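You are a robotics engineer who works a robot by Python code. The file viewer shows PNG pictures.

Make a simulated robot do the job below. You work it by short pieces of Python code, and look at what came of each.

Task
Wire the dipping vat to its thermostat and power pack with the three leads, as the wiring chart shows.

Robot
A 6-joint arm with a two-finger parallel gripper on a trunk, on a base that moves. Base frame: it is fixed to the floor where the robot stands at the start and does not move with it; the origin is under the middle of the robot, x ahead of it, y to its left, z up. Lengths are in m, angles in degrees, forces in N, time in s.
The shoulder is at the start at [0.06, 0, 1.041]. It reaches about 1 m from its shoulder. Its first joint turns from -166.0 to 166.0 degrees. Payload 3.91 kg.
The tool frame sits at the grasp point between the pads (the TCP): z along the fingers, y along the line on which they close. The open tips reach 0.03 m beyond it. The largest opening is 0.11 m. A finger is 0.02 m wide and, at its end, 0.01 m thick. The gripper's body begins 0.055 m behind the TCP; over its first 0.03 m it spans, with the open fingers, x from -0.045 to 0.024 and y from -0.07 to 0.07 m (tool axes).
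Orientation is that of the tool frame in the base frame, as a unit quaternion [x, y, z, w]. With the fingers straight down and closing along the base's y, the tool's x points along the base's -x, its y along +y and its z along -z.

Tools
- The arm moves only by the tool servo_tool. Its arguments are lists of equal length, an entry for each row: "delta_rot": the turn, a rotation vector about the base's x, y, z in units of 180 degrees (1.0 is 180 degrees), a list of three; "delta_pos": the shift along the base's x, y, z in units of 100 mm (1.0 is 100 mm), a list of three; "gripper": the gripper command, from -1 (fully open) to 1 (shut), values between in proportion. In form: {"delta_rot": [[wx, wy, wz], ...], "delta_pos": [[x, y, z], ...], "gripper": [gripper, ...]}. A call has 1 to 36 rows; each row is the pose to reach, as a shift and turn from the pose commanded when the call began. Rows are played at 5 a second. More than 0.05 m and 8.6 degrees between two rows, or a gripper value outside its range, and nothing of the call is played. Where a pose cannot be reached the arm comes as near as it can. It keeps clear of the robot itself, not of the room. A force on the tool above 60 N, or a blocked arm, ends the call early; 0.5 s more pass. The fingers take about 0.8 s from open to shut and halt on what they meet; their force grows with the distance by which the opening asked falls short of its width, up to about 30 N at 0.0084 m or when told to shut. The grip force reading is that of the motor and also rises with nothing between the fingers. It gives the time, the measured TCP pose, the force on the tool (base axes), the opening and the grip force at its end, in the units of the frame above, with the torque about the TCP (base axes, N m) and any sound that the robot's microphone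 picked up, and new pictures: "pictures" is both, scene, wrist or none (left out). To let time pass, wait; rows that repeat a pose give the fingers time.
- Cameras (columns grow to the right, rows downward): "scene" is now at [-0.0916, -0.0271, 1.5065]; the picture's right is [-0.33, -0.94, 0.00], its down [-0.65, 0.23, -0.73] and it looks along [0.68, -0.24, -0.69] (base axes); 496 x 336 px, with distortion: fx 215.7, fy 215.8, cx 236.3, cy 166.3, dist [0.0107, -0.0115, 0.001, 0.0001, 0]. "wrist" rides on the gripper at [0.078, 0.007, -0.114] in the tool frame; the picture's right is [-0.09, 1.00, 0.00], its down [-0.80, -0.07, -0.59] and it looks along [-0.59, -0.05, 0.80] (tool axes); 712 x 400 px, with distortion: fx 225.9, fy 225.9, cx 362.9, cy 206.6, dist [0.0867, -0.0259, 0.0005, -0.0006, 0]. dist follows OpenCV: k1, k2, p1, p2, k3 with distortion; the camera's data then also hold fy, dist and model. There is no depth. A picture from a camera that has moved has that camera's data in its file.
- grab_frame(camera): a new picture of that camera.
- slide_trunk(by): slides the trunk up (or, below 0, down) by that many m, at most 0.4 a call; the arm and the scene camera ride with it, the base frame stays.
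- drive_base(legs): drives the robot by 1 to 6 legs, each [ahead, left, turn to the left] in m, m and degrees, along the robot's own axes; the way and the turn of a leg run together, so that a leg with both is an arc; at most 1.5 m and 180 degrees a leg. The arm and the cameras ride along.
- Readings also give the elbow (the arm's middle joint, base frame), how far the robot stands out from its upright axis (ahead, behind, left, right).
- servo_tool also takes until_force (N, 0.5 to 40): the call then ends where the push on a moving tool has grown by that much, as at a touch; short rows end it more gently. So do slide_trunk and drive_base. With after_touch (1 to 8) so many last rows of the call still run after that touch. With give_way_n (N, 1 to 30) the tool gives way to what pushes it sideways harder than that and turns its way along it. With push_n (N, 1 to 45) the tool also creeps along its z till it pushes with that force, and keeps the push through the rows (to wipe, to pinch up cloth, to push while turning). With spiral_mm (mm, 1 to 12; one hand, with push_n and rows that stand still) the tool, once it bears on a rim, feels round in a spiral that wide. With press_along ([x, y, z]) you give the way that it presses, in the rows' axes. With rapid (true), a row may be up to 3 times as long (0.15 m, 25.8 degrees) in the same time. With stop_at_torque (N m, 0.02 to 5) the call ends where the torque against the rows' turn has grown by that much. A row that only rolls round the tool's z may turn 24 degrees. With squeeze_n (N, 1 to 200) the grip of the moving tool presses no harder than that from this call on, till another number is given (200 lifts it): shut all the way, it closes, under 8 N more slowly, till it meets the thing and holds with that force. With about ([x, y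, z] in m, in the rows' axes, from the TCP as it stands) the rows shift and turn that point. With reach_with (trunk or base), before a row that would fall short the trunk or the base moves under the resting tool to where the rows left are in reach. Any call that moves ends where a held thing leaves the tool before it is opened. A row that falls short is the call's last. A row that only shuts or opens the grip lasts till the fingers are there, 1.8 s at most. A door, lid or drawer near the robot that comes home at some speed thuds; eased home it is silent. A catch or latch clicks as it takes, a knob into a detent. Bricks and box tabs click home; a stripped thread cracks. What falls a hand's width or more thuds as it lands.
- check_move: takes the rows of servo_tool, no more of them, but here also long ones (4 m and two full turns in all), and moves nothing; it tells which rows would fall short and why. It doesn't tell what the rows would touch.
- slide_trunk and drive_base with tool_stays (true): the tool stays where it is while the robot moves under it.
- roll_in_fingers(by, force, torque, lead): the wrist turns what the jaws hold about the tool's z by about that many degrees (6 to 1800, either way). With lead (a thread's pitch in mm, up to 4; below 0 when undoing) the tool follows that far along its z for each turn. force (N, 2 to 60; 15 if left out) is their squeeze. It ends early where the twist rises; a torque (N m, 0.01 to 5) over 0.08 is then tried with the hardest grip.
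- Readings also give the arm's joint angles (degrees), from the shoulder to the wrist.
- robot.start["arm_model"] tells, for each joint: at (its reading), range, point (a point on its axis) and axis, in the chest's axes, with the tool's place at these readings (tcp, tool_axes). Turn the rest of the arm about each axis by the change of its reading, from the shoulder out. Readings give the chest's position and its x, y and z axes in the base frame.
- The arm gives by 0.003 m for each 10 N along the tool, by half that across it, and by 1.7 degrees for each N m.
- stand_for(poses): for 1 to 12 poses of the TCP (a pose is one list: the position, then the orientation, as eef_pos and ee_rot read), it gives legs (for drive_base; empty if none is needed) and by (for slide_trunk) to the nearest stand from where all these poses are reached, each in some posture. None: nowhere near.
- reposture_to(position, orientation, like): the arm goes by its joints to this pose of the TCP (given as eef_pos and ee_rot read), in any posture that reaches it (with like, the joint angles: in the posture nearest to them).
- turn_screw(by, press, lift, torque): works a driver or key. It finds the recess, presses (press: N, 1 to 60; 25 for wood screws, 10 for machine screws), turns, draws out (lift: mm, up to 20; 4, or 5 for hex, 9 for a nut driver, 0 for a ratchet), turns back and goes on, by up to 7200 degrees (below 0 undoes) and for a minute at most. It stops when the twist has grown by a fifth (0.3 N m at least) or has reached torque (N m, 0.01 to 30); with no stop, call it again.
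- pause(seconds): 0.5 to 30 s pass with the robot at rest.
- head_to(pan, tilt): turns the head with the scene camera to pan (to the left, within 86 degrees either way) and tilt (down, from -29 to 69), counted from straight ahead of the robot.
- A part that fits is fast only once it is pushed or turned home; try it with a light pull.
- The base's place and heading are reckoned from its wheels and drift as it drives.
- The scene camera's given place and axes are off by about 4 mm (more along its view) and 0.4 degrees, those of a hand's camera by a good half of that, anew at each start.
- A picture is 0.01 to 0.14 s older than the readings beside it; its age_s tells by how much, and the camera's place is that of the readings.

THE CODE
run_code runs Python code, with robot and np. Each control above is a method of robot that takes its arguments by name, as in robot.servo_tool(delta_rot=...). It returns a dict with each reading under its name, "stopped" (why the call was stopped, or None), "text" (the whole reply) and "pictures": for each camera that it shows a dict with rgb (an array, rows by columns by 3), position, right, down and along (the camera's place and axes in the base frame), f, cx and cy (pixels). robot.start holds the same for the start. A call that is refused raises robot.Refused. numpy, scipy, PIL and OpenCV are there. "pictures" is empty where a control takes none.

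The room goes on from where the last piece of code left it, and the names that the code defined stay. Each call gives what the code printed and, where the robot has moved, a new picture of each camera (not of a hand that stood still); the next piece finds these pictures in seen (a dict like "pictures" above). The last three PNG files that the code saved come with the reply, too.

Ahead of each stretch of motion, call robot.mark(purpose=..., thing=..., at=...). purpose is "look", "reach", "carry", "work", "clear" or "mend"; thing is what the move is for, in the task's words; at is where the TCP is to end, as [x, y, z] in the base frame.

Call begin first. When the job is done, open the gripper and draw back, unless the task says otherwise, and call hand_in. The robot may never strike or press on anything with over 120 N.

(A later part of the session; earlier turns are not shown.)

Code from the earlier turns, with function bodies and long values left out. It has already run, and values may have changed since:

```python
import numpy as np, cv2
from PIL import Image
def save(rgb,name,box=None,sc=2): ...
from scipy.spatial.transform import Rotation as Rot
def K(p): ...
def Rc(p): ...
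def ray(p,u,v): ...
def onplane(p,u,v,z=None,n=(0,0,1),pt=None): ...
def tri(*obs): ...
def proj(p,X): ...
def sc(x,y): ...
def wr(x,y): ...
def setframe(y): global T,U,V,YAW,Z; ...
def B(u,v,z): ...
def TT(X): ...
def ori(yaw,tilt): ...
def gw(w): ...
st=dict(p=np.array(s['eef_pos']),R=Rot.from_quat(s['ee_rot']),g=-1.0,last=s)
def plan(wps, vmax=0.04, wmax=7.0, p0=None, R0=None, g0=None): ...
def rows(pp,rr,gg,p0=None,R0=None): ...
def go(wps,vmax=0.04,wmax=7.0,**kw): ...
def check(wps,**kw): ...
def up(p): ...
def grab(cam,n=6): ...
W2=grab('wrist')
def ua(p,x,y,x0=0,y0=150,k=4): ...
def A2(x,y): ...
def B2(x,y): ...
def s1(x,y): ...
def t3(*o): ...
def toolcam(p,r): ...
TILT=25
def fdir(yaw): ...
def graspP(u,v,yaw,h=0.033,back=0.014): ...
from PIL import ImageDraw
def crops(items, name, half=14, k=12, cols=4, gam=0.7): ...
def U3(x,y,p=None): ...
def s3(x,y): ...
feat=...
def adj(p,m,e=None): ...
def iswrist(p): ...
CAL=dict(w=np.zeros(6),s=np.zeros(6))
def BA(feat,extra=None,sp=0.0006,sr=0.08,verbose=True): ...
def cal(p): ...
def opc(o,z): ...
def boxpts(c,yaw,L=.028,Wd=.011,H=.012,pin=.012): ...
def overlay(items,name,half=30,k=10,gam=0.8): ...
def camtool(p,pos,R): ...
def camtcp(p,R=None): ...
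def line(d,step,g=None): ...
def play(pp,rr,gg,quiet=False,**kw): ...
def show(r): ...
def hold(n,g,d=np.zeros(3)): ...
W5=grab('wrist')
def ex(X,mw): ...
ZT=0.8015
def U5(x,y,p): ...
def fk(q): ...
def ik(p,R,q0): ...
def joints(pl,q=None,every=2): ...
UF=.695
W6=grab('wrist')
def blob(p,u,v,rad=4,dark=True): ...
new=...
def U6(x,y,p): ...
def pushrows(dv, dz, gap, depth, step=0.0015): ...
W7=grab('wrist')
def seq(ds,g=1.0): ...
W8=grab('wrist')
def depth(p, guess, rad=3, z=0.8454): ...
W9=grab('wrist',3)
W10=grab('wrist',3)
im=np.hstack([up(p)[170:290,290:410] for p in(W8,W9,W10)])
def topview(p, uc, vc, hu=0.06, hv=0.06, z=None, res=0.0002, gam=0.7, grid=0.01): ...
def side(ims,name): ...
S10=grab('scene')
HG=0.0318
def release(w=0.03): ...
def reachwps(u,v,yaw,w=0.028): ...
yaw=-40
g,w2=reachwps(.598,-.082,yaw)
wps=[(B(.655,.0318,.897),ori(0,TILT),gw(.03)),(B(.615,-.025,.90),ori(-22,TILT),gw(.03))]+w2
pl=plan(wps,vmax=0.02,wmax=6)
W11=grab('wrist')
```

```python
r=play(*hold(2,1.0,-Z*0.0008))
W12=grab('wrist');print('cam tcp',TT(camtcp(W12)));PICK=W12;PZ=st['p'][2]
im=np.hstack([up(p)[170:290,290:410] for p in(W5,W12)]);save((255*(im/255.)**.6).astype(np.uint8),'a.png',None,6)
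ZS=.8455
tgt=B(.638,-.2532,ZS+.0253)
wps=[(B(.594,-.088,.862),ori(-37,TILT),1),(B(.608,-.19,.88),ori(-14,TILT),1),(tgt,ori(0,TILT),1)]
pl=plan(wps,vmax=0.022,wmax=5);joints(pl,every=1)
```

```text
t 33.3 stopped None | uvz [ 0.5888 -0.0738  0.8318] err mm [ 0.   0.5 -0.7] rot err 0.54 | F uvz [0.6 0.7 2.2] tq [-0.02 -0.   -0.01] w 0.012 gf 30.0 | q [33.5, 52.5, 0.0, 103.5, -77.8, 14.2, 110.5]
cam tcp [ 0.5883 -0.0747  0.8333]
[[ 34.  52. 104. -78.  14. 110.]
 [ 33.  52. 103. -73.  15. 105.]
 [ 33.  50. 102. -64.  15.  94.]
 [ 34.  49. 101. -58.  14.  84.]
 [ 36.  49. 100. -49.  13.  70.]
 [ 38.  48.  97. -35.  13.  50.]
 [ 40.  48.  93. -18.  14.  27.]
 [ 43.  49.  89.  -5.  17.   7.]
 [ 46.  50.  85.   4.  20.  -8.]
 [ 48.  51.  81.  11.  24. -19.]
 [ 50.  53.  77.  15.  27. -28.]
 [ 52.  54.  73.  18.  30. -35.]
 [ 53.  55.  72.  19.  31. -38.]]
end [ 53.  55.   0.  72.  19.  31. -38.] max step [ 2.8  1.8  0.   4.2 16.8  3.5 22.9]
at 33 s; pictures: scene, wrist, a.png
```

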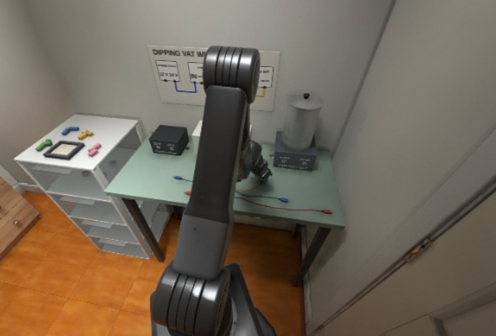

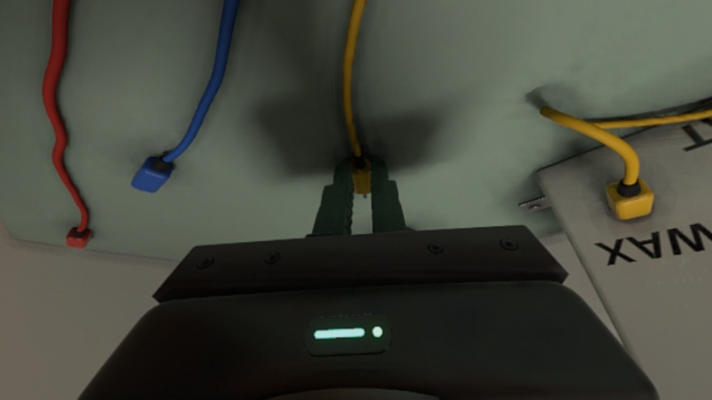

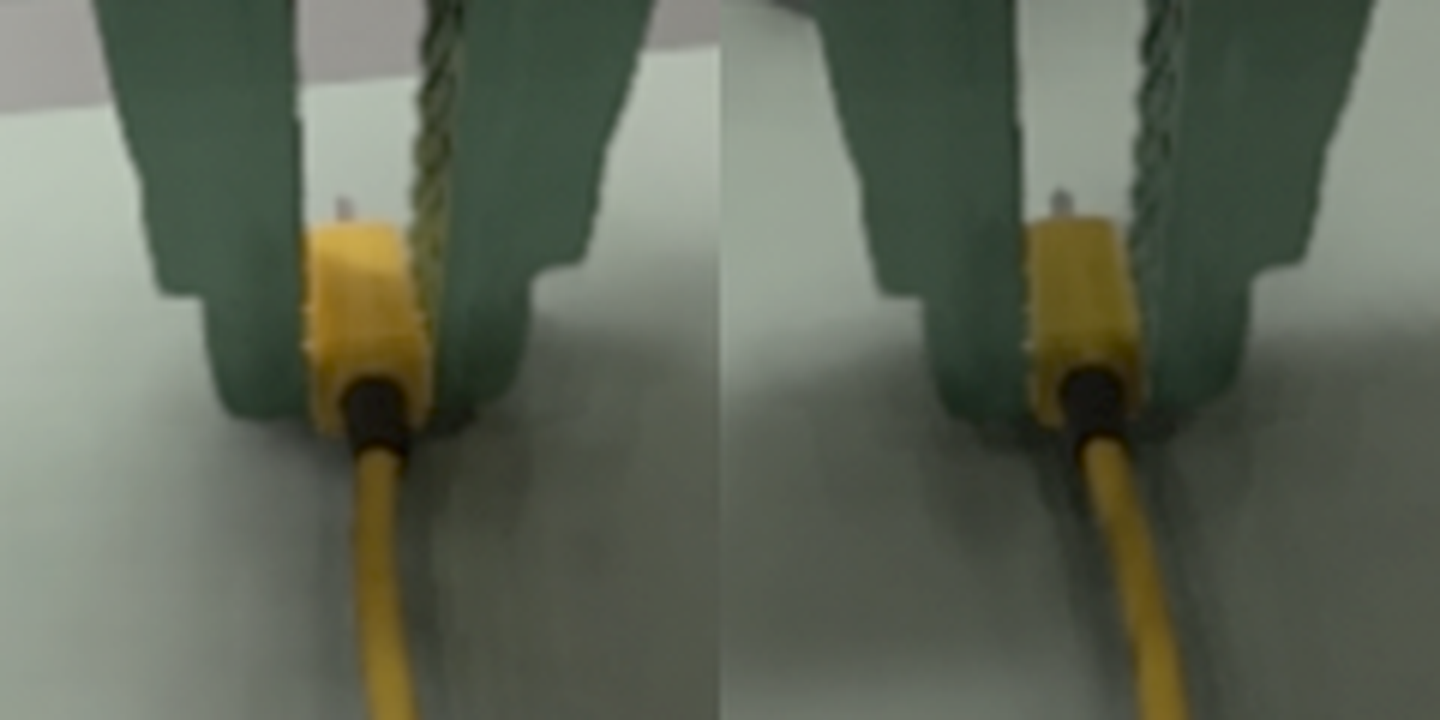

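```python
tgt=B(.637,-.2532,ZS+.0249)
wps=[(B(.594,-.088,.862),ori(-37,TILT),1),(B(.608,-.19,.88),ori(-14,TILT),1),(tgt,ori(0,TILT),1)]
pl=plan(wps,vmax=0.018,wmax=3.5)
robot.mark(purpose='carry',thing='yellow lead to the vat PROBE socket',at=B(.668,-.2532,ZS+.025).tolist())
r=play(*pl)
W13=grab('wrist');S13=grab('scene');print('cam tcp',TT(camtcp(W13)))
def gsave(p,name,box=(290,170,410,290),k=8,gam=.6):
    save((255*(up(p)/255.)**gam).astype(np.uint8),name,box,k)
gsave(W13,'a.png')
topview(S13,.58,.08,.18,.5,z=ZT+.003,res=0.0007,grid=.05).save('b.png')
```

```text
t 36.6 stopped None | uvz [ 0.6379 -0.2531  0.8695] err mm [ 0.9  0.1 -0.9] rot err 0.32 | F uvz [ 0.3 -0.1 -1.1] tq [0.02 0.   0.  ] w 0.012 gf 30.3 | q [52.6, 54.8, 0.0, 72.1, 19.0, 31.3, -37.6]
cam tcp [ 0.6378 -0.2533  0.8692]
at 37 s; pictures: scene, wrist, a.png, b.png
```

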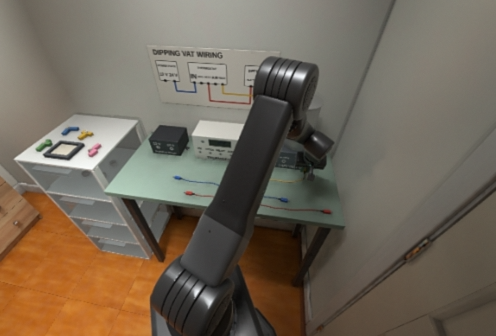

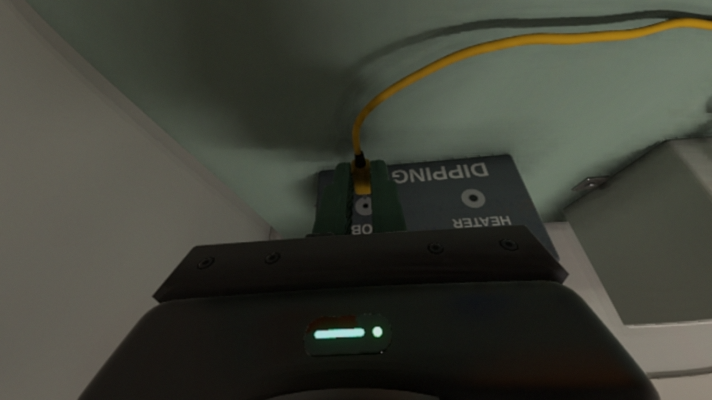

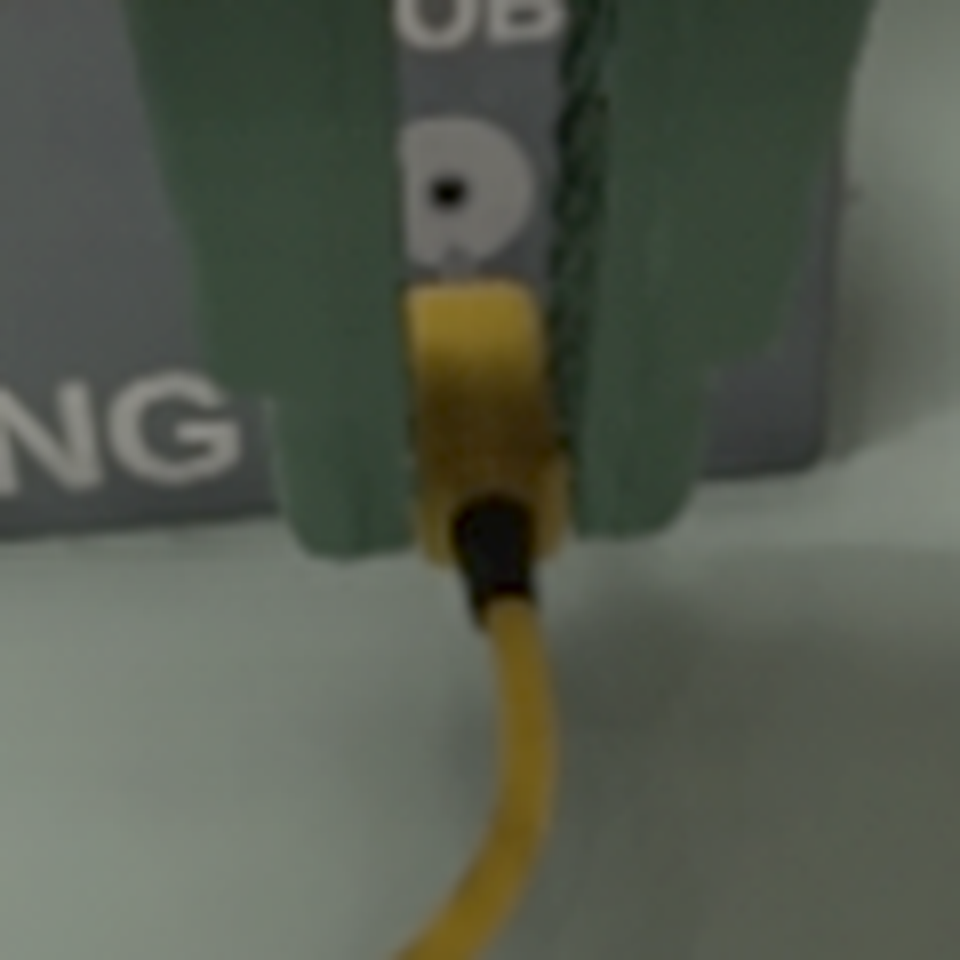

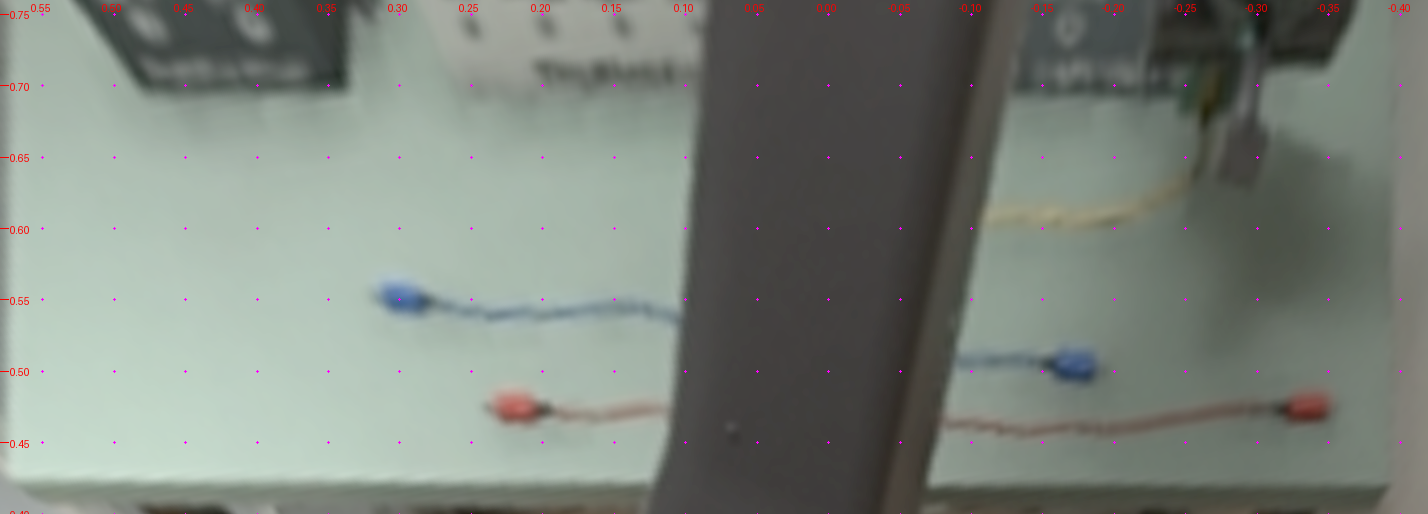

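```python
D0=0.677-TT(cal(W6)['position'])[0];print('pin tip ahead of camera',D0)
feat['probe'].append(blob(W13,365.5,206,3));feat['heater'].append(blob(W13,473,198,5))
F=BA(feat,ex,verbose=False);print(TT(F['probe']),TT(F['heater']),CAL['w']*1e3)
def aim(p,hole,tip,uf=UF,ahead=None,r=0.001):
    c=cal(p);ahead=D0 if ahead is None else ahead
    H=TT(onplane(c,*hole[1:],n=U,pt=B(uf,0,0)));P=TT(onplane(c,*tip[1:],n=U,pt=B(TT(c['position'])[0]+ahead,0,0)))-[0,0,r]
    print('hole',H,'pin',P,'diff mm',(H-P)*1e3);return H-P
aim(W6,new['wax'],U6(704,324,W6))
d=aim(W13,feat['probe'][-1],U5(455,256,W13),uf=TT(F['probe'])[0])
d=aim(W13,feat['probe'][-1],U5(455,256,W13),uf=UF)
```

```text
pin tip ahead of camera 0.15493425299304953
[ 0.6939 -0.2538  0.8447] [ 0.694  -0.1636  0.8449] [ 1.1302  0.1863  2.0331 -2.1097  0.0751 -0.0568]
hole [0.695  0.0313 0.8456] pin [0.677  0.0322 0.8461] diff mm [17.9964 -0.9709 -0.5326]
hole [ 0.6939 -0.2539  0.8435] pin [ 0.6758 -0.2534  0.8452] diff mm [18.0782 -0.5689 -1.7891]
hole [ 0.695  -0.254   0.8428] pin [ 0.6758 -0.2534  0.8452] diff mm [19.2125 -0.6258 -2.4144]
at 37 s; pictures: none, as the robot has not moved
```

```python
def strip(ps,name,box=(335,190,365,250),k=12):
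    ims=[]
    for p in ps:
        a=up(p)[box[1]:box[3],box[0]:box[2]].astype(float);a=(255*(a/a.max())**.7).astype(np.uint8)
        im=Image.fromarray(cv2.resize(a,None,fx=k,fy=k,interpolation=cv2.INTER_CUBIC));d=ImageDraw.Draw(im)
        for y in range(box[1],box[3],2):
            yy=(y-box[1]+.5)*k;d.line([0,yy,14,yy],fill=(255,0,0));d.text((16,yy-5),str(399-y),fill=(255,0,0));d.line([im.width-60,yy,im.width,yy],fill=(255,0,0))
        ims.append(im)
    side(ims,name)
strip([W5,W6,W12,W13],'a.png')
# distance to the panel from the spacing of the two holes
c=cal(W13);a=onplane(c,*feat['probe'][-1][1:],n=U,pt=B(UF,0,0));b=onplane(c,*feat['heater'][-1][1:],n=U,pt=B(UF,0,0));print(TT(a),TT(b),np.linalg.norm(a-b),TT(c['position']))
c=cal(W6);a=onplane(c,*new['wax'][1:],n=U,pt=B(UF,0,0));b=onplane(c,*new['heat'][1:],n=U,pt=B(UF,0,0));print(TT(a),TT(b),np.linalg.norm(a-b),TT(c['position']))
```

```text
[ 0.695  -0.254   0.8428] [ 0.695  -0.1628  0.8433] 0.09115438003003598 [ 0.5209 -0.2453  0.9388]
[0.695  0.0313 0.8456] [0.695  0.1314 0.8457] 0.10015827644995953 [0.5221 0.0399 0.9417]
at 37 s; pictures: a.png
```

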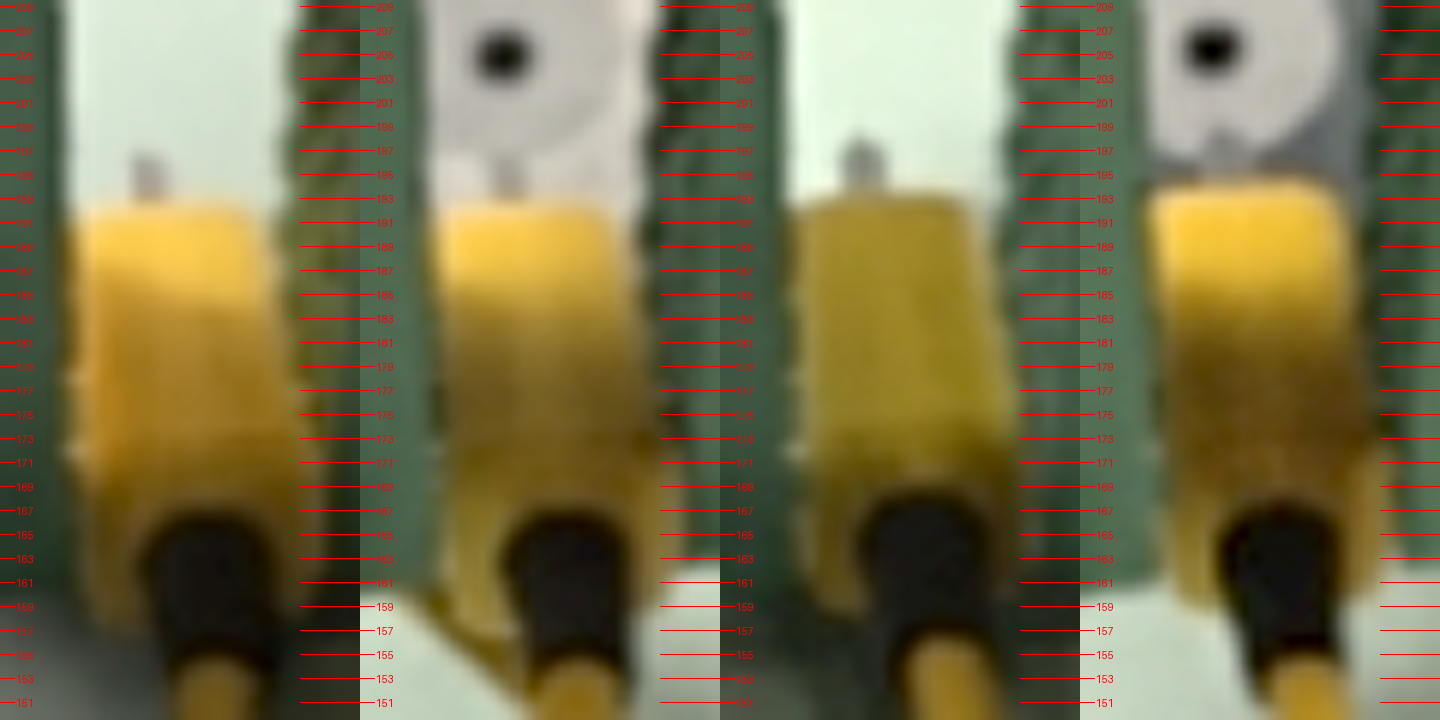

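```python
def insert(dv,dz,gap,enter=0.008,press=0.0185):
    u0=TT(st['p'])[0]+gap
    r=play(*pushrows(dv,dz,gap,enter),until_force=10)
    if r['stopped']: print('depth at stop mm',(TT(st['p'])[0]-u0)*1e3);return r,u0
    rest=u0+press-TT(st['p'])[0];n=int(np.ceil(rest/0.0022))
    r=play(*seq([U*rest*min(i+1,n)/n for i in range(n+2)]))
    print('depth mm',(TT(r['eef_pos'])[0]-u0)*1e3)
    return r,u0
robot.mark(purpose='work',thing='yellow plug into the vat PROBE socket',at=B(.667,-.2537,.869).tolist())
r,u0=insert(-.0005,-.0014,.0175)
W14=grab('wrist');print('cam tcp',TT(camtcp(W14)));gsave(W14,'a.png',k=6)
```

```text
t 39.9 stopped stopped in row 11: the force on the tool changed by as much as was asked; the commanded pose now lies on the row's line, as far along as the tool got | uvz [ 0.6583 -0.2528  0.8689] err mm [-0.   0.9 -0.1] rot err 0.53 | F uvz [-5.2 -0.5  2.6] tq [ 0.01  0.03 -0.03] w 0.012 gf 30.1 | q [51.8, 56.6, 0.0, 68.2, 17.2, 33.4, -34.9]
depth at stop mm 3.751637128065921
cam tcp [ 0.6596 -0.2532  0.8721]
at 40 s; pictures: scene, wrist, a.png
```

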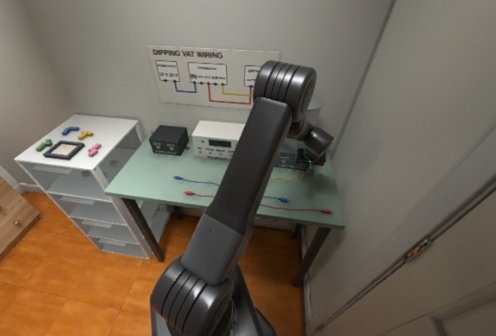

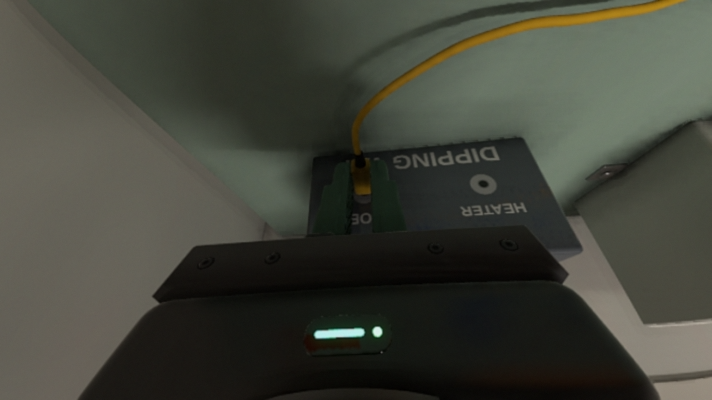

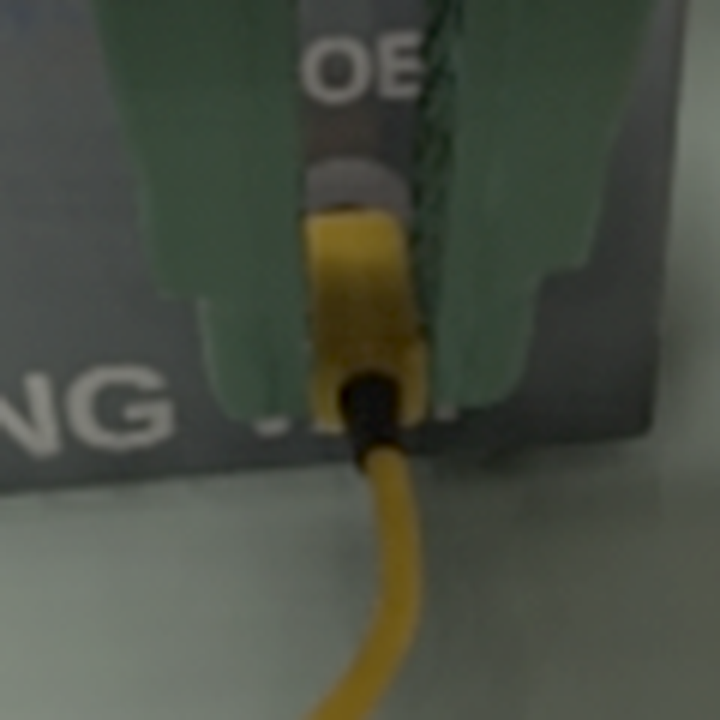

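```python
strip([W13,W14,W7,W9],'a.png',box=(335,185,365,245))
h14=blob(W14,483,184,5);print(h14[1:])
c=cal(W14);Hh=onplane(c,*h14[1:],n=U,pt=B(.694,0,0));print(TT(Hh),TT(c['position']),'probe px',proj(c,Hh-V*.09))
def campitch(p): a=TT(p['along']);return np.degrees(np.arcsin(a[2])).round(2),np.degrees(np.arctan2(a[1],a[0])).round(2)
print([campitch(p) for p in(W6,W7,W8,W9,W10,W13,W14)])
r=st['last'];print(r['text'])
```

```text
(np.float64(482.94352639178567), np.float64(183.48267287020695))
[ 0.694  -0.1627  0.8464] [ 0.5427 -0.2452  0.9417] probe px [[364.0826 193.2739]]
[(np.float64(-28.71), np.float64(-3.36)), (np.float64(-28.69), np.float64(-3.57)), (np.float64(-29.22), np.float64(-3.29)), (np.float64(-29.26), np.float64(-3.35)), (np.float64(-28.4), np.float64(-3.16)), (np.float64(-28.67), np.float64(-3.63)), (np.float64(-28.94), np.float64(-3.38))]
t: 39.9
eef_pos: [0.4508, -0.5422, 0.8689]
ee_rot: [0.248, 0.945, -0.051, 0.207]
force: [-4.8, 2.1, 2.6]
ft_torque: [0.02, 0.02, -0.03]
gripper_width: 0.012
grasp_force: 30.1
joint angles: [51.8, 56.6, 0.0, 68.2, 17.2, 33.4, -34.9]
elbow: [0.2664, -0.2603, 1.3192]
joints allow a turn about the tool's z of: [200.0, -130.0]
trunk travel left (down, up): [-0.456, 0.084]
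robot x, y, heading: [0.0014, -0.0026, -0.3]
stands out: [0.481, 0.28, 0.28, 0.591]
chest position: [0.001, -0.0016, 1.0403]
chest axes: [[1.0, 0.0001, -0.0004], [-0.0001, 1.0, 0.0015], [0.0004, -0.0015, 1.0]]
head pan, tilt: [-19.5, 43.4]
stopped in row 11: the force on the tool changed by as much as was asked; the commanded pose now lies on the row's line, as far along as the tool got
at 40 s; pictures: a.png
```

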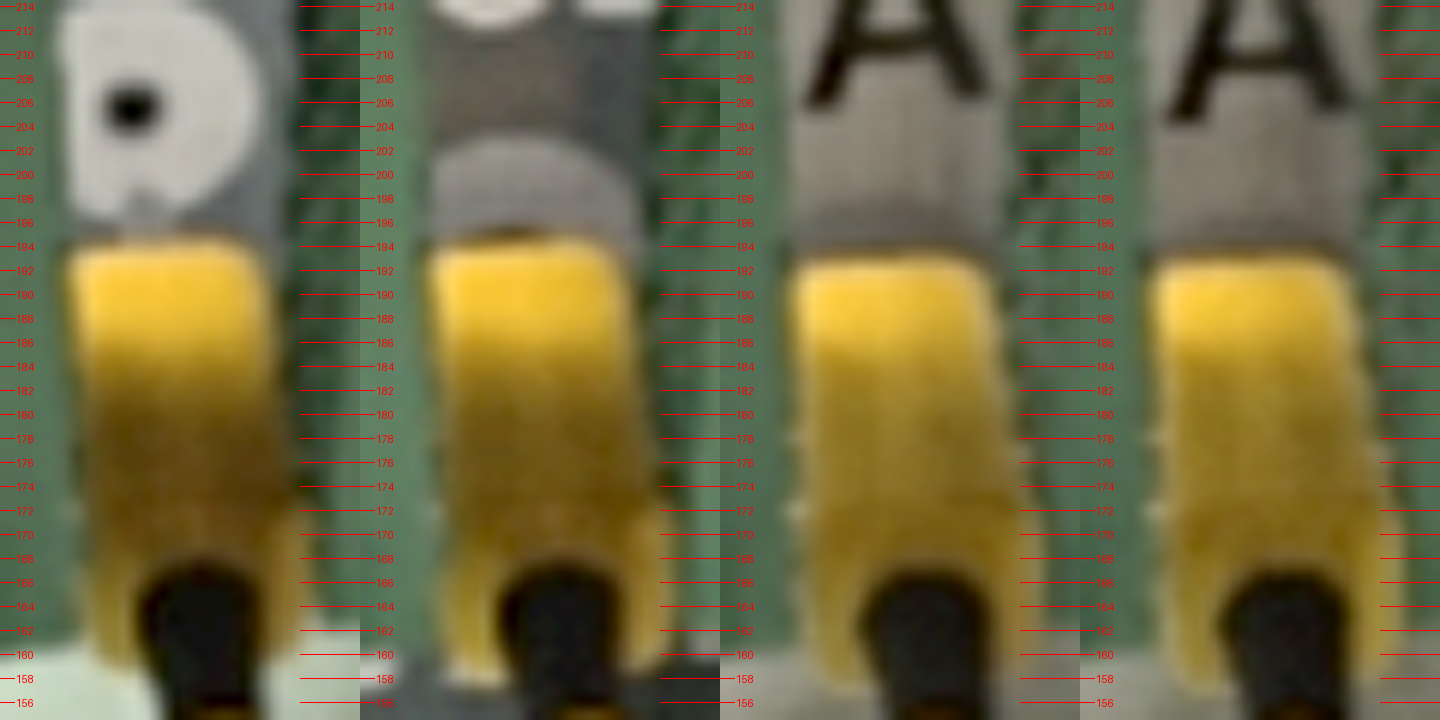

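```python
n=7;ds=[U*0.014*min(i+1,n)/n+Z*.0005 for i in range(n+2)]
r=play(*seq(ds),until_force=24)
W15=grab('wrist');print('cam tcp',TT(camtcp(W15)));strip([W14,W15,W9],'a.png',box=(335,185,365,245))
h=blob(W15,488,177,5);c=cal(W15);Hh=onplane(c,*h[1:],n=U,pt=B(.694,0,0));print('probe px',proj(c,Hh-V*.09))
```

```text
t 41.9 stopped None | uvz [ 0.6635 -0.2532  0.8709] err mm [-8.7  0.5  1.4] rot err 1.21 | F uvz [-20.3   0.6   4.4] tq [0.05 0.54 0.01] w 0.012 gf 29.4 | q [51.4, 57.5, 0.0, 66.3, 16.0, 35.2, -33.4]
    mean force [-17.68, 12.04, 4.98]
    heard snap
cam tcp [ 0.6661 -0.2562  0.8741]
probe px [[363.9133 189.1535]]
at 42 s; pictures: scene, wrist, a.png
```

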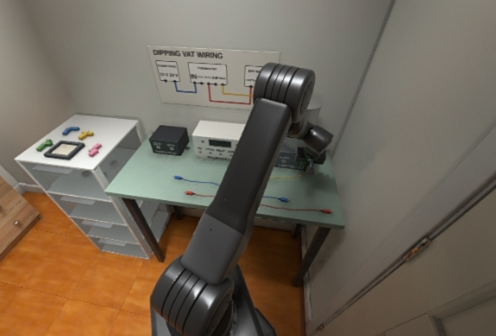

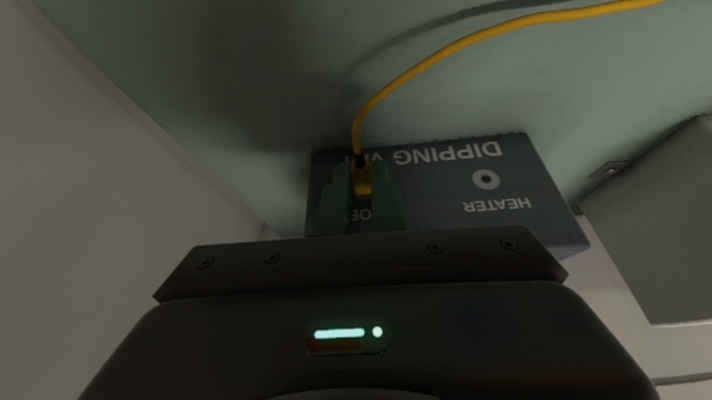

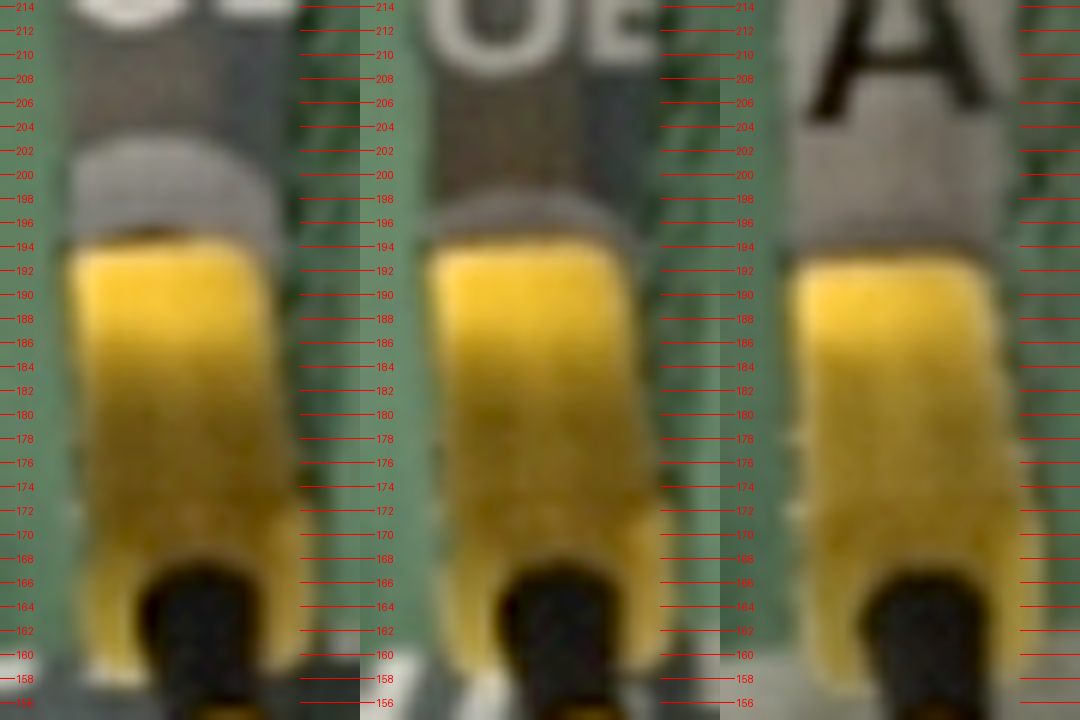

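```python
r=play(*seq([-U*d for d in(.005,.009,.0102,.0102,.0102)]))
W16=grab('wrist');S16=grab('scene');print('cam tcp',TT(camtcp(W16)));strip([W15,W16,W10],'a.png',box=(335,185,365,245))
h=blob(W16,488,177,5);c=cal(W16);Hh=onplane(c,*h[1:],n=U,pt=B(.694,0,0));print('probe px',proj(c,Hh-V*.09))
side([topview(W11,.505,-.175,.04,.05,z=ZT+.013),topview(W12,.475,-.335,.04,.05,z=ZT+.013),topview(W2,.55,.30,.04,.05,z=ZT+.013)],'b.png')
```

```text
t 42.9 stopped None | uvz [ 0.6633 -0.252   0.8704] err mm [1.3 1.7 0.9] rot err 0.44 | F uvz [-1.9 -2.9  1.7] tq [-0.07  0.11 -0.1 ] w 0.012 gf 30.1 | q [51.4, 56.9, 0.0, 67.7, 16.7, 33.2, -34.1]
    mean force [-2.98, -1.12, 2.04]
cam tcp [ 0.6653 -0.2538  0.8711]
probe px [[363.1713 189.181 ]]
at 43 s; pictures: scene, wrist, a.png, b.png
```

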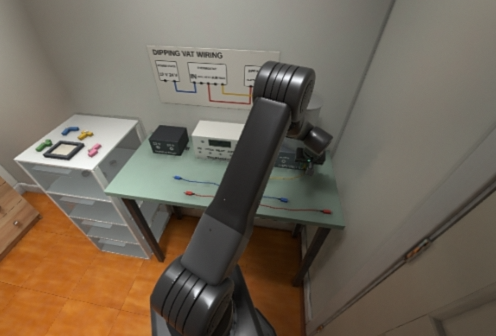

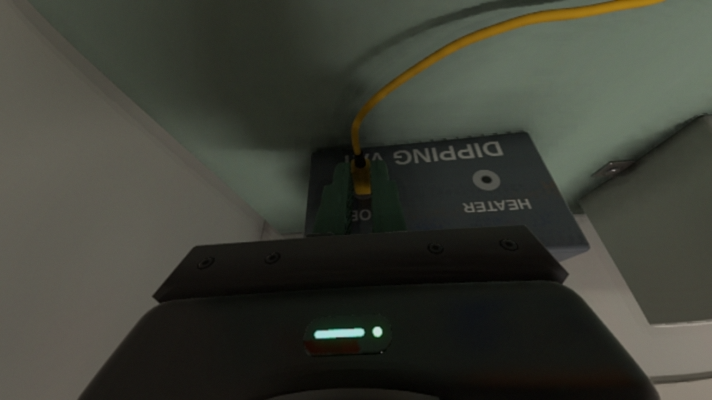

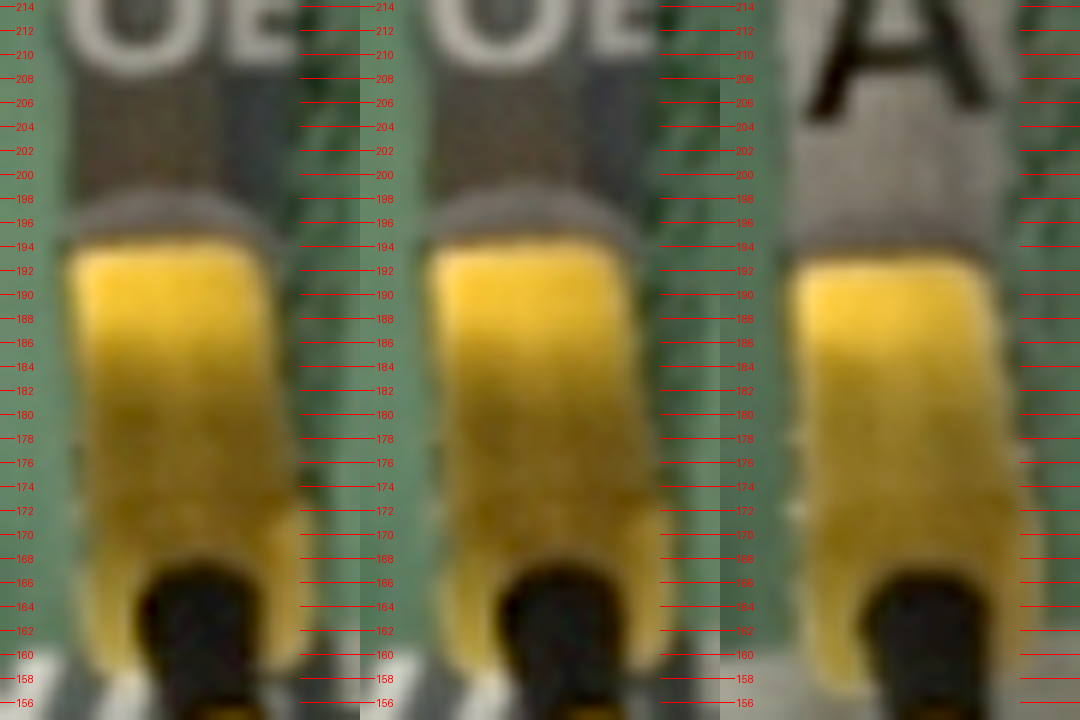

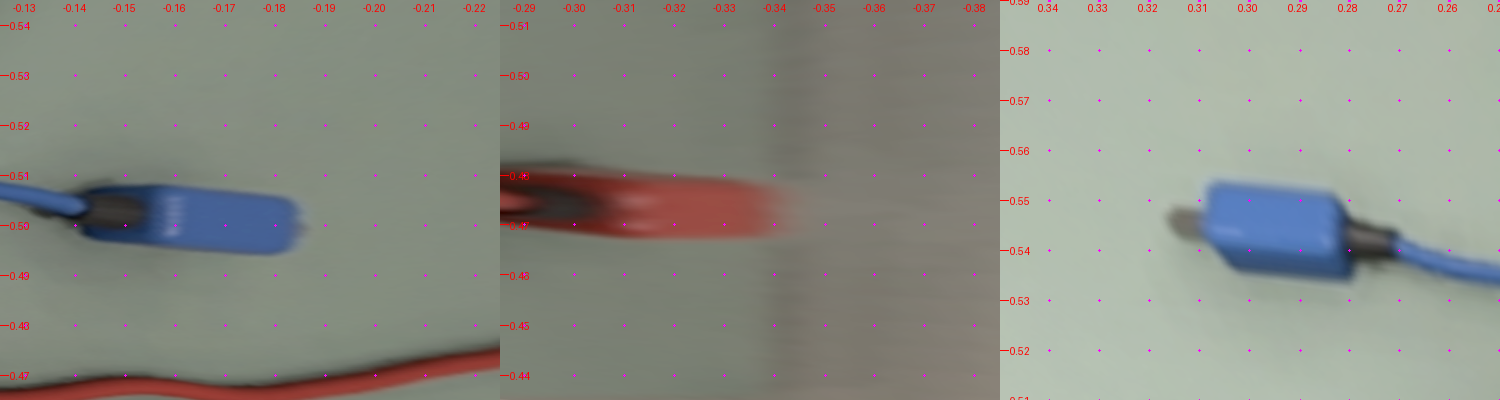

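```python
r=play(*seq([-U*.0025]*3))
W17=grab('wrist',3)
h=blob(W17,488,177,5);c=cal(W17);Hh=onplane(c,*h[1:],n=U,pt=B(.694,0,0));px=proj(c,Hh-V*.09)[0];print('probe px',px)
held=TT(r['mean force'])[0]>2.5 and px[1]<190.2
print('held',held,TT(r['mean force']))
if held:
    robot.mark(purpose='clear',thing='yellow plug in the PROBE socket',at=B(.648,-.2537,.90).tolist())
    release()
    yaw=85.5;g,w2=reachwps(.547,.296,yaw,w=.03)
    wps=[(B(.648,-.2537,.90),ori(0,TILT),gw(.03)),(B(.595,-.12,.93),ori(15,TILT),gw(.03)),(B(.56,.17,.915),ori(68,TILT),gw(.03))]+w2
    pl=plan(wps,vmax=0.03,wmax=6);joints(pl)
    robot.mark(purpose='reach',thing='blue lead, left plug',at=g.tolist())
    r=play(*pl)
    W18=grab('wrist');S18=grab('scene');print('cam tcp',TT(camtcp(W18)))
    gsave(W18,'a.png',k=6)
    topview(S18,.58,.08,.18,.5,z=ZT+.003,res=0.0007,grid=.05).save('b.png')
```

```text
t 43.6 stopped None | uvz [ 0.6631 -0.2519  0.8702] err mm [3.6 1.8 0.7] rot err 0.55 | F uvz [ 4.5 -3.8 -1.3] tq [-0.12  0.03 -0.17] w 0.012 gf 29.9 | q [51.5, 56.7, 0.0, 68.0, 17.0, 32.7, -34.4]
    mean force [1.85, -5.76, -0.59]
probe px [363.7667 189.4725]
held True [ 4.4286 -4.1216 -0.59  ]
t 44.5 stopped None | uvz [ 0.6629 -0.2512  0.8683] err mm [ 1.3  2.5 -1.2] rot err 0.19 | F uvz [ 0.4  0.2 -0.5] tq [-0.   -0.01  0.02] w 0.0299 gf 0.0 | q [51.5, 56.9, 0.0, 67.8, 17.2, 33.0, -35.0]
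    mean force [-0.34, -0.62, 0.43]
[[ 52.  57.  68.  17.  33. -35.]
 [ 52.  53.  70.  17.  35. -35.]
 [ 50.  48.  75.  19.  35. -41.]
 [ 45.  43.  83.  22.  33. -44.]
 [ 41.  41.  88.  25.  32. -51.]
 [ 36.  39.  90.  28.  33. -59.]
 [ 30.  39.  91.  30.  35. -65.]
 [ 24.  40.  90.  31.  37. -71.]
 [ 18.  41.  88.  32.  39. -75.]
 [ 12.  43.  86.  32.  40. -78.]
 [  6.  47.  83.  33.  40. -82.]
 [  4.  52.  81.  36.  39. -87.]]
end [  4.  54.   0.  81.  36.  38. -88.] max step [3.4 2.7 0.  4.1 2.2 1.8 5. ]
t 49.5 stopped None | uvz [0.5468 0.2843 0.8348] err mm [0.7 0.3 1.5] rot err 0.51 | F uvz [0.4 0.1 0.7] tq [0.02 0.   0.03] w 0.0299 gf 0.0 | q [4.5, 53.9, 0.0, 80.4, 36.5, 39.0, -88.4]
cam tcp [0.5492 0.2837 0.8338]
at 49 s; pictures: scene, wrist, a.png, b.png
```

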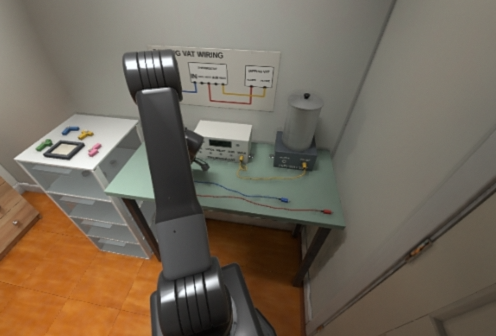

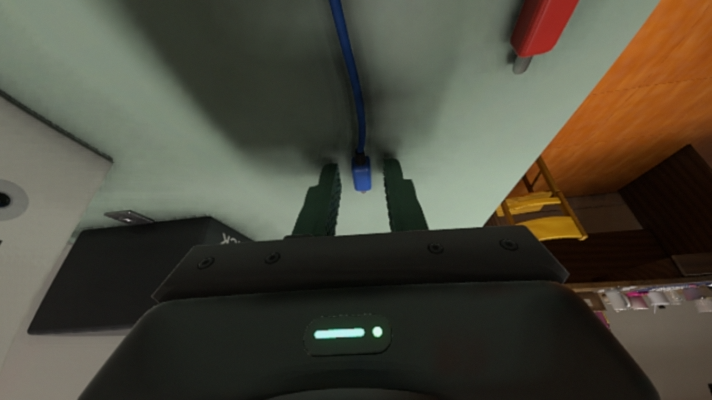

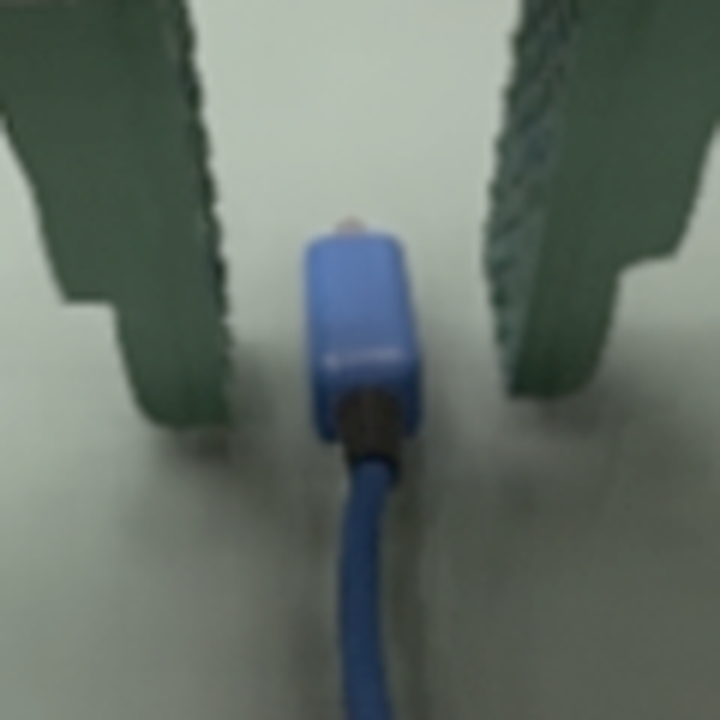

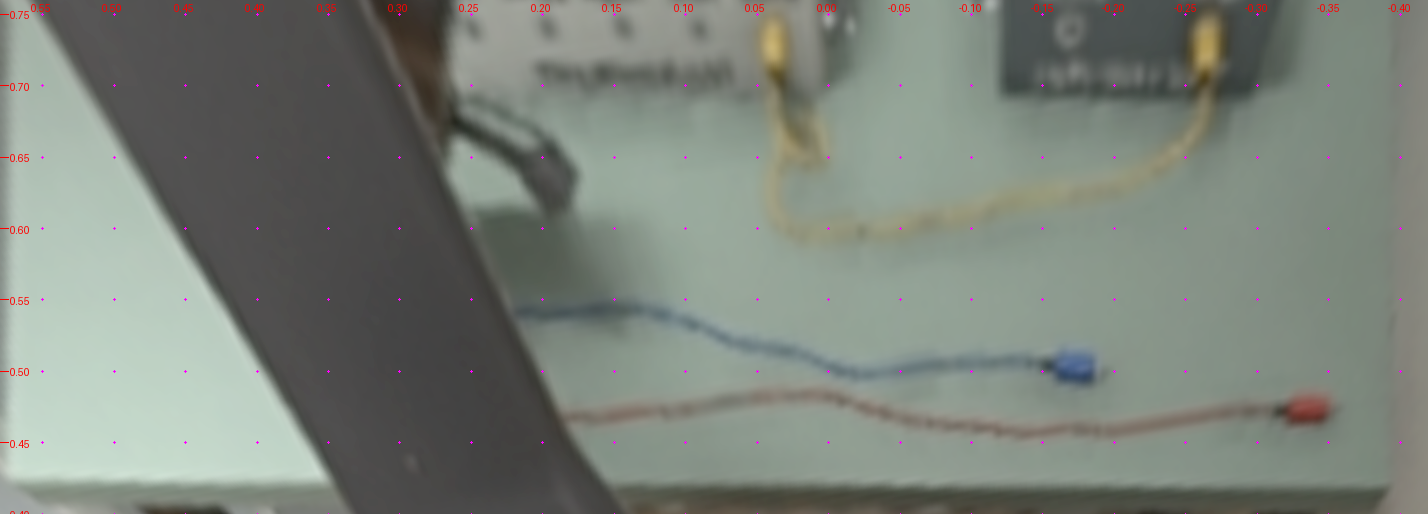

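```python
from scipy.spatial import ConvexHull
def edgepts(p,box,col):
    a=p['rgb'][box[1]:box[3],box[0]:box[2]].astype(float);k=6
    a=cv2.resize(a,None,fx=k,fy=k,interpolation=cv2.INTER_CUBIC);R_,G_,B_=a[...,0],a[...,1],a[...,2]
    sc_={'blue':B_-(R_+G_)/2,'red':R_-(G_+B_)/2,'yellow':(R_+G_)/2-B_}[col]
    return sc_
def rbox(c,yaw,L,Wd,H,rr=.0015):
    f=fdir(yaw);l=np.cross(Z,f);dirs=np.array([[a,b,d] for a in(-1,0,1) for b in(-1,0,1) for d in(-1,0,1) if(a,b,d)!=(0,0,0)],float);dirs/=np.linalg.norm(dirs,axis=1)[:,None]
    C8=np.array([[a*(L/2-rr),b*(Wd/2-rr),d*(H/2-rr)] for a in(-1,1) for b in(-1,1) for d in(-1,1)])
    Q=(C8[:,None]+dirs[None]*rr).reshape(-1,3);return c+Q@np.stack([f,l,Z])
def model(c,yaw,L,Wd,H,pin,pr):
    f=fdir(yaw);l=np.cross(Z,f);an=np.linspace(0,2*np.pi,12,endpoint=False)
    ring=lambda s_,r_:[c+f*s_+r_*(np.cos(a)*l+np.sin(a)*Z) for a in an]
    return [rbox(c,yaw,L,Wd,H),np.array(ring(L/2,pr)+ring(L/2+pin-pr*.7,pr)+ring(L/2+pin,pr*.5))]
def outline(items,name,k=12,half=25,gam=.7):
    ims=[]
    for p,parts,*hh in items:
        hf=hh[0] if hh else half;kk=k*half/hf
        c=cal(p);u,v=proj(c,np.vstack(parts)).mean(0);Wd=int(2*half*k);M=np.array([[-kk,0,Wd/2+kk*u],[0,-kk,Wd/2+kk*v]],float)
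        a=cv2.warpAffine(p['rgb'],M,(Wd,Wd),flags=cv2.INTER_CUBIC).astype(float);im=Image.fromarray((255*np.clip(a/a.max(),0,1)**gam).astype(np.uint8));d=ImageDraw.Draw(im)
        for P in parts:
            q=proj(c,P)@M[:,:2].T+M[:,2];h=q[ConvexHull(q).vertices];d.line([tuple(x) for x in h]+[tuple(h[0])],fill=(255,0,255))
        ims.append(im)
    side(ims,name)
mb=model(B(.5475,.2955,ZT+.006),85.5,.026,.012,.012,.0095,.0027)
mr=model(B(.472,.218,ZT+.006),90,.026,.012,.012,.0095,.0027)
outline([(W2,mb),(W18,mb),(W18,mr,60)],'a.png',k=10)
topview(W18,.472,.218,.04,.04,z=ZT+.012).save('b.png')
```

```text
at 49 s; pictures: a.png, b.png
```

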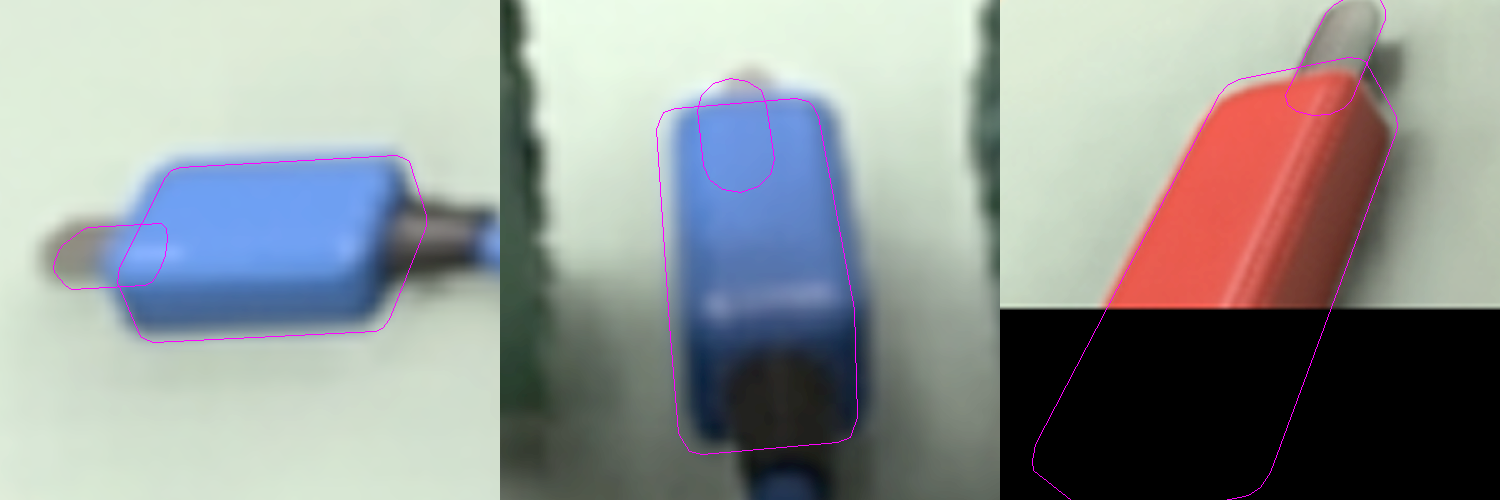

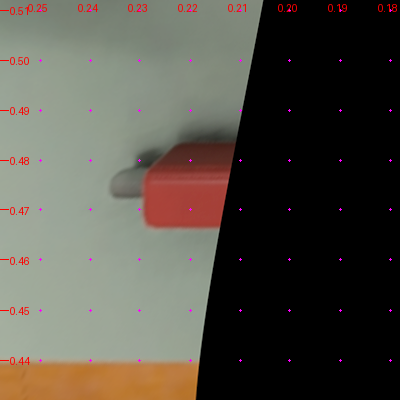

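```python
v24=TT(onplane(cal(W2),*A2(840,321)[1:],n=U,pt=B(.6945,0,0)));print('24V',v24,'12V',TT(F['p12']))
r=play(*hold(2,1.0,-Z*0.0005))
W19=grab('wrist');print('cam tcp',TT(camtcp(W19)))
assert 0.010<r['gripper_width']<0.014
tgt=B(.640,v24[1],ZS+.0255)
wps=[(B(.553,.298,.86),ori(78,TILT),1),(B(.59,.362,.878),ori(28,TILT),1),(tgt,ori(0,TILT),1)]
pl=plan(wps,vmax=0.02,wmax=6.5);joints(pl)
robot.mark(purpose='carry',thing='blue lead to the power pack 24 V socket',at=B(.668,v24[1],ZS+.0255).tolist())
r=play(*pl)
W20=grab('wrist');S20=grab('scene');print('cam tcp',TT(camtcp(W20)))
strip([W6,W19,W20],'a.png',box=(332,183,368,246))
topview(S20,.58,.08,.18,.5,z=ZT+.003,res=0.0007,grid=.05).save('b.png')
```

```text
24V [0.6945 0.3764 0.8468] 12V [0.6942 0.446  0.8463]
t 50.4 stopped None | uvz [0.5465 0.2847 0.8344] err mm [0.4 0.7 1.6] rot err 0.49 | F uvz [-0.1 -0.4  1.1] tq [-0.01  0.03 -0.01] w 0.0119 gf 29.9 | q [4.4, 53.9, 0.0, 80.4, 36.5, 39.0, -88.3]
cam tcp [0.5489 0.284  0.8335]
[[  4.  54.  80.  36.  39. -88.]
 [  3.  52.  81.  34.  37. -80.]
 [  0.  50.  82.  30.  32. -63.]
 [ -3.  50.  82.  22.  26. -42.]
 [ -7.  51.  83.   9.  22. -16.]
 [ -9.  52.  83.  -8.  21.  14.]
 [-10.  54.  81. -22.  23.  38.]
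 [-11.  57.  75. -28.  29.  55.]
 [-11.  59.  71. -30.  33.  63.]]
end [-11.  59.   0.  71. -30.  33.  63.] max step [ 1.8  1.6  0.   2.8  8.6  3.2 14.7]
t 55.0 stopped None | uvz [0.6417 0.3751 0.8706] err mm [ 1.7 -1.3 -0.4] rot err 0.1 | F uvz [-0.1 -0.2 -0.2] tq [ 0.01  0.03 -0.02] w 0.0119 gf 30.2 | q [-10.6, 59.2, 0.0, 71.3, -29.6, 33.2, 62.5]
cam tcp [0.6428 0.3749 0.8704]
at 55 s; pictures: scene, wrist, a.png, b.png
```

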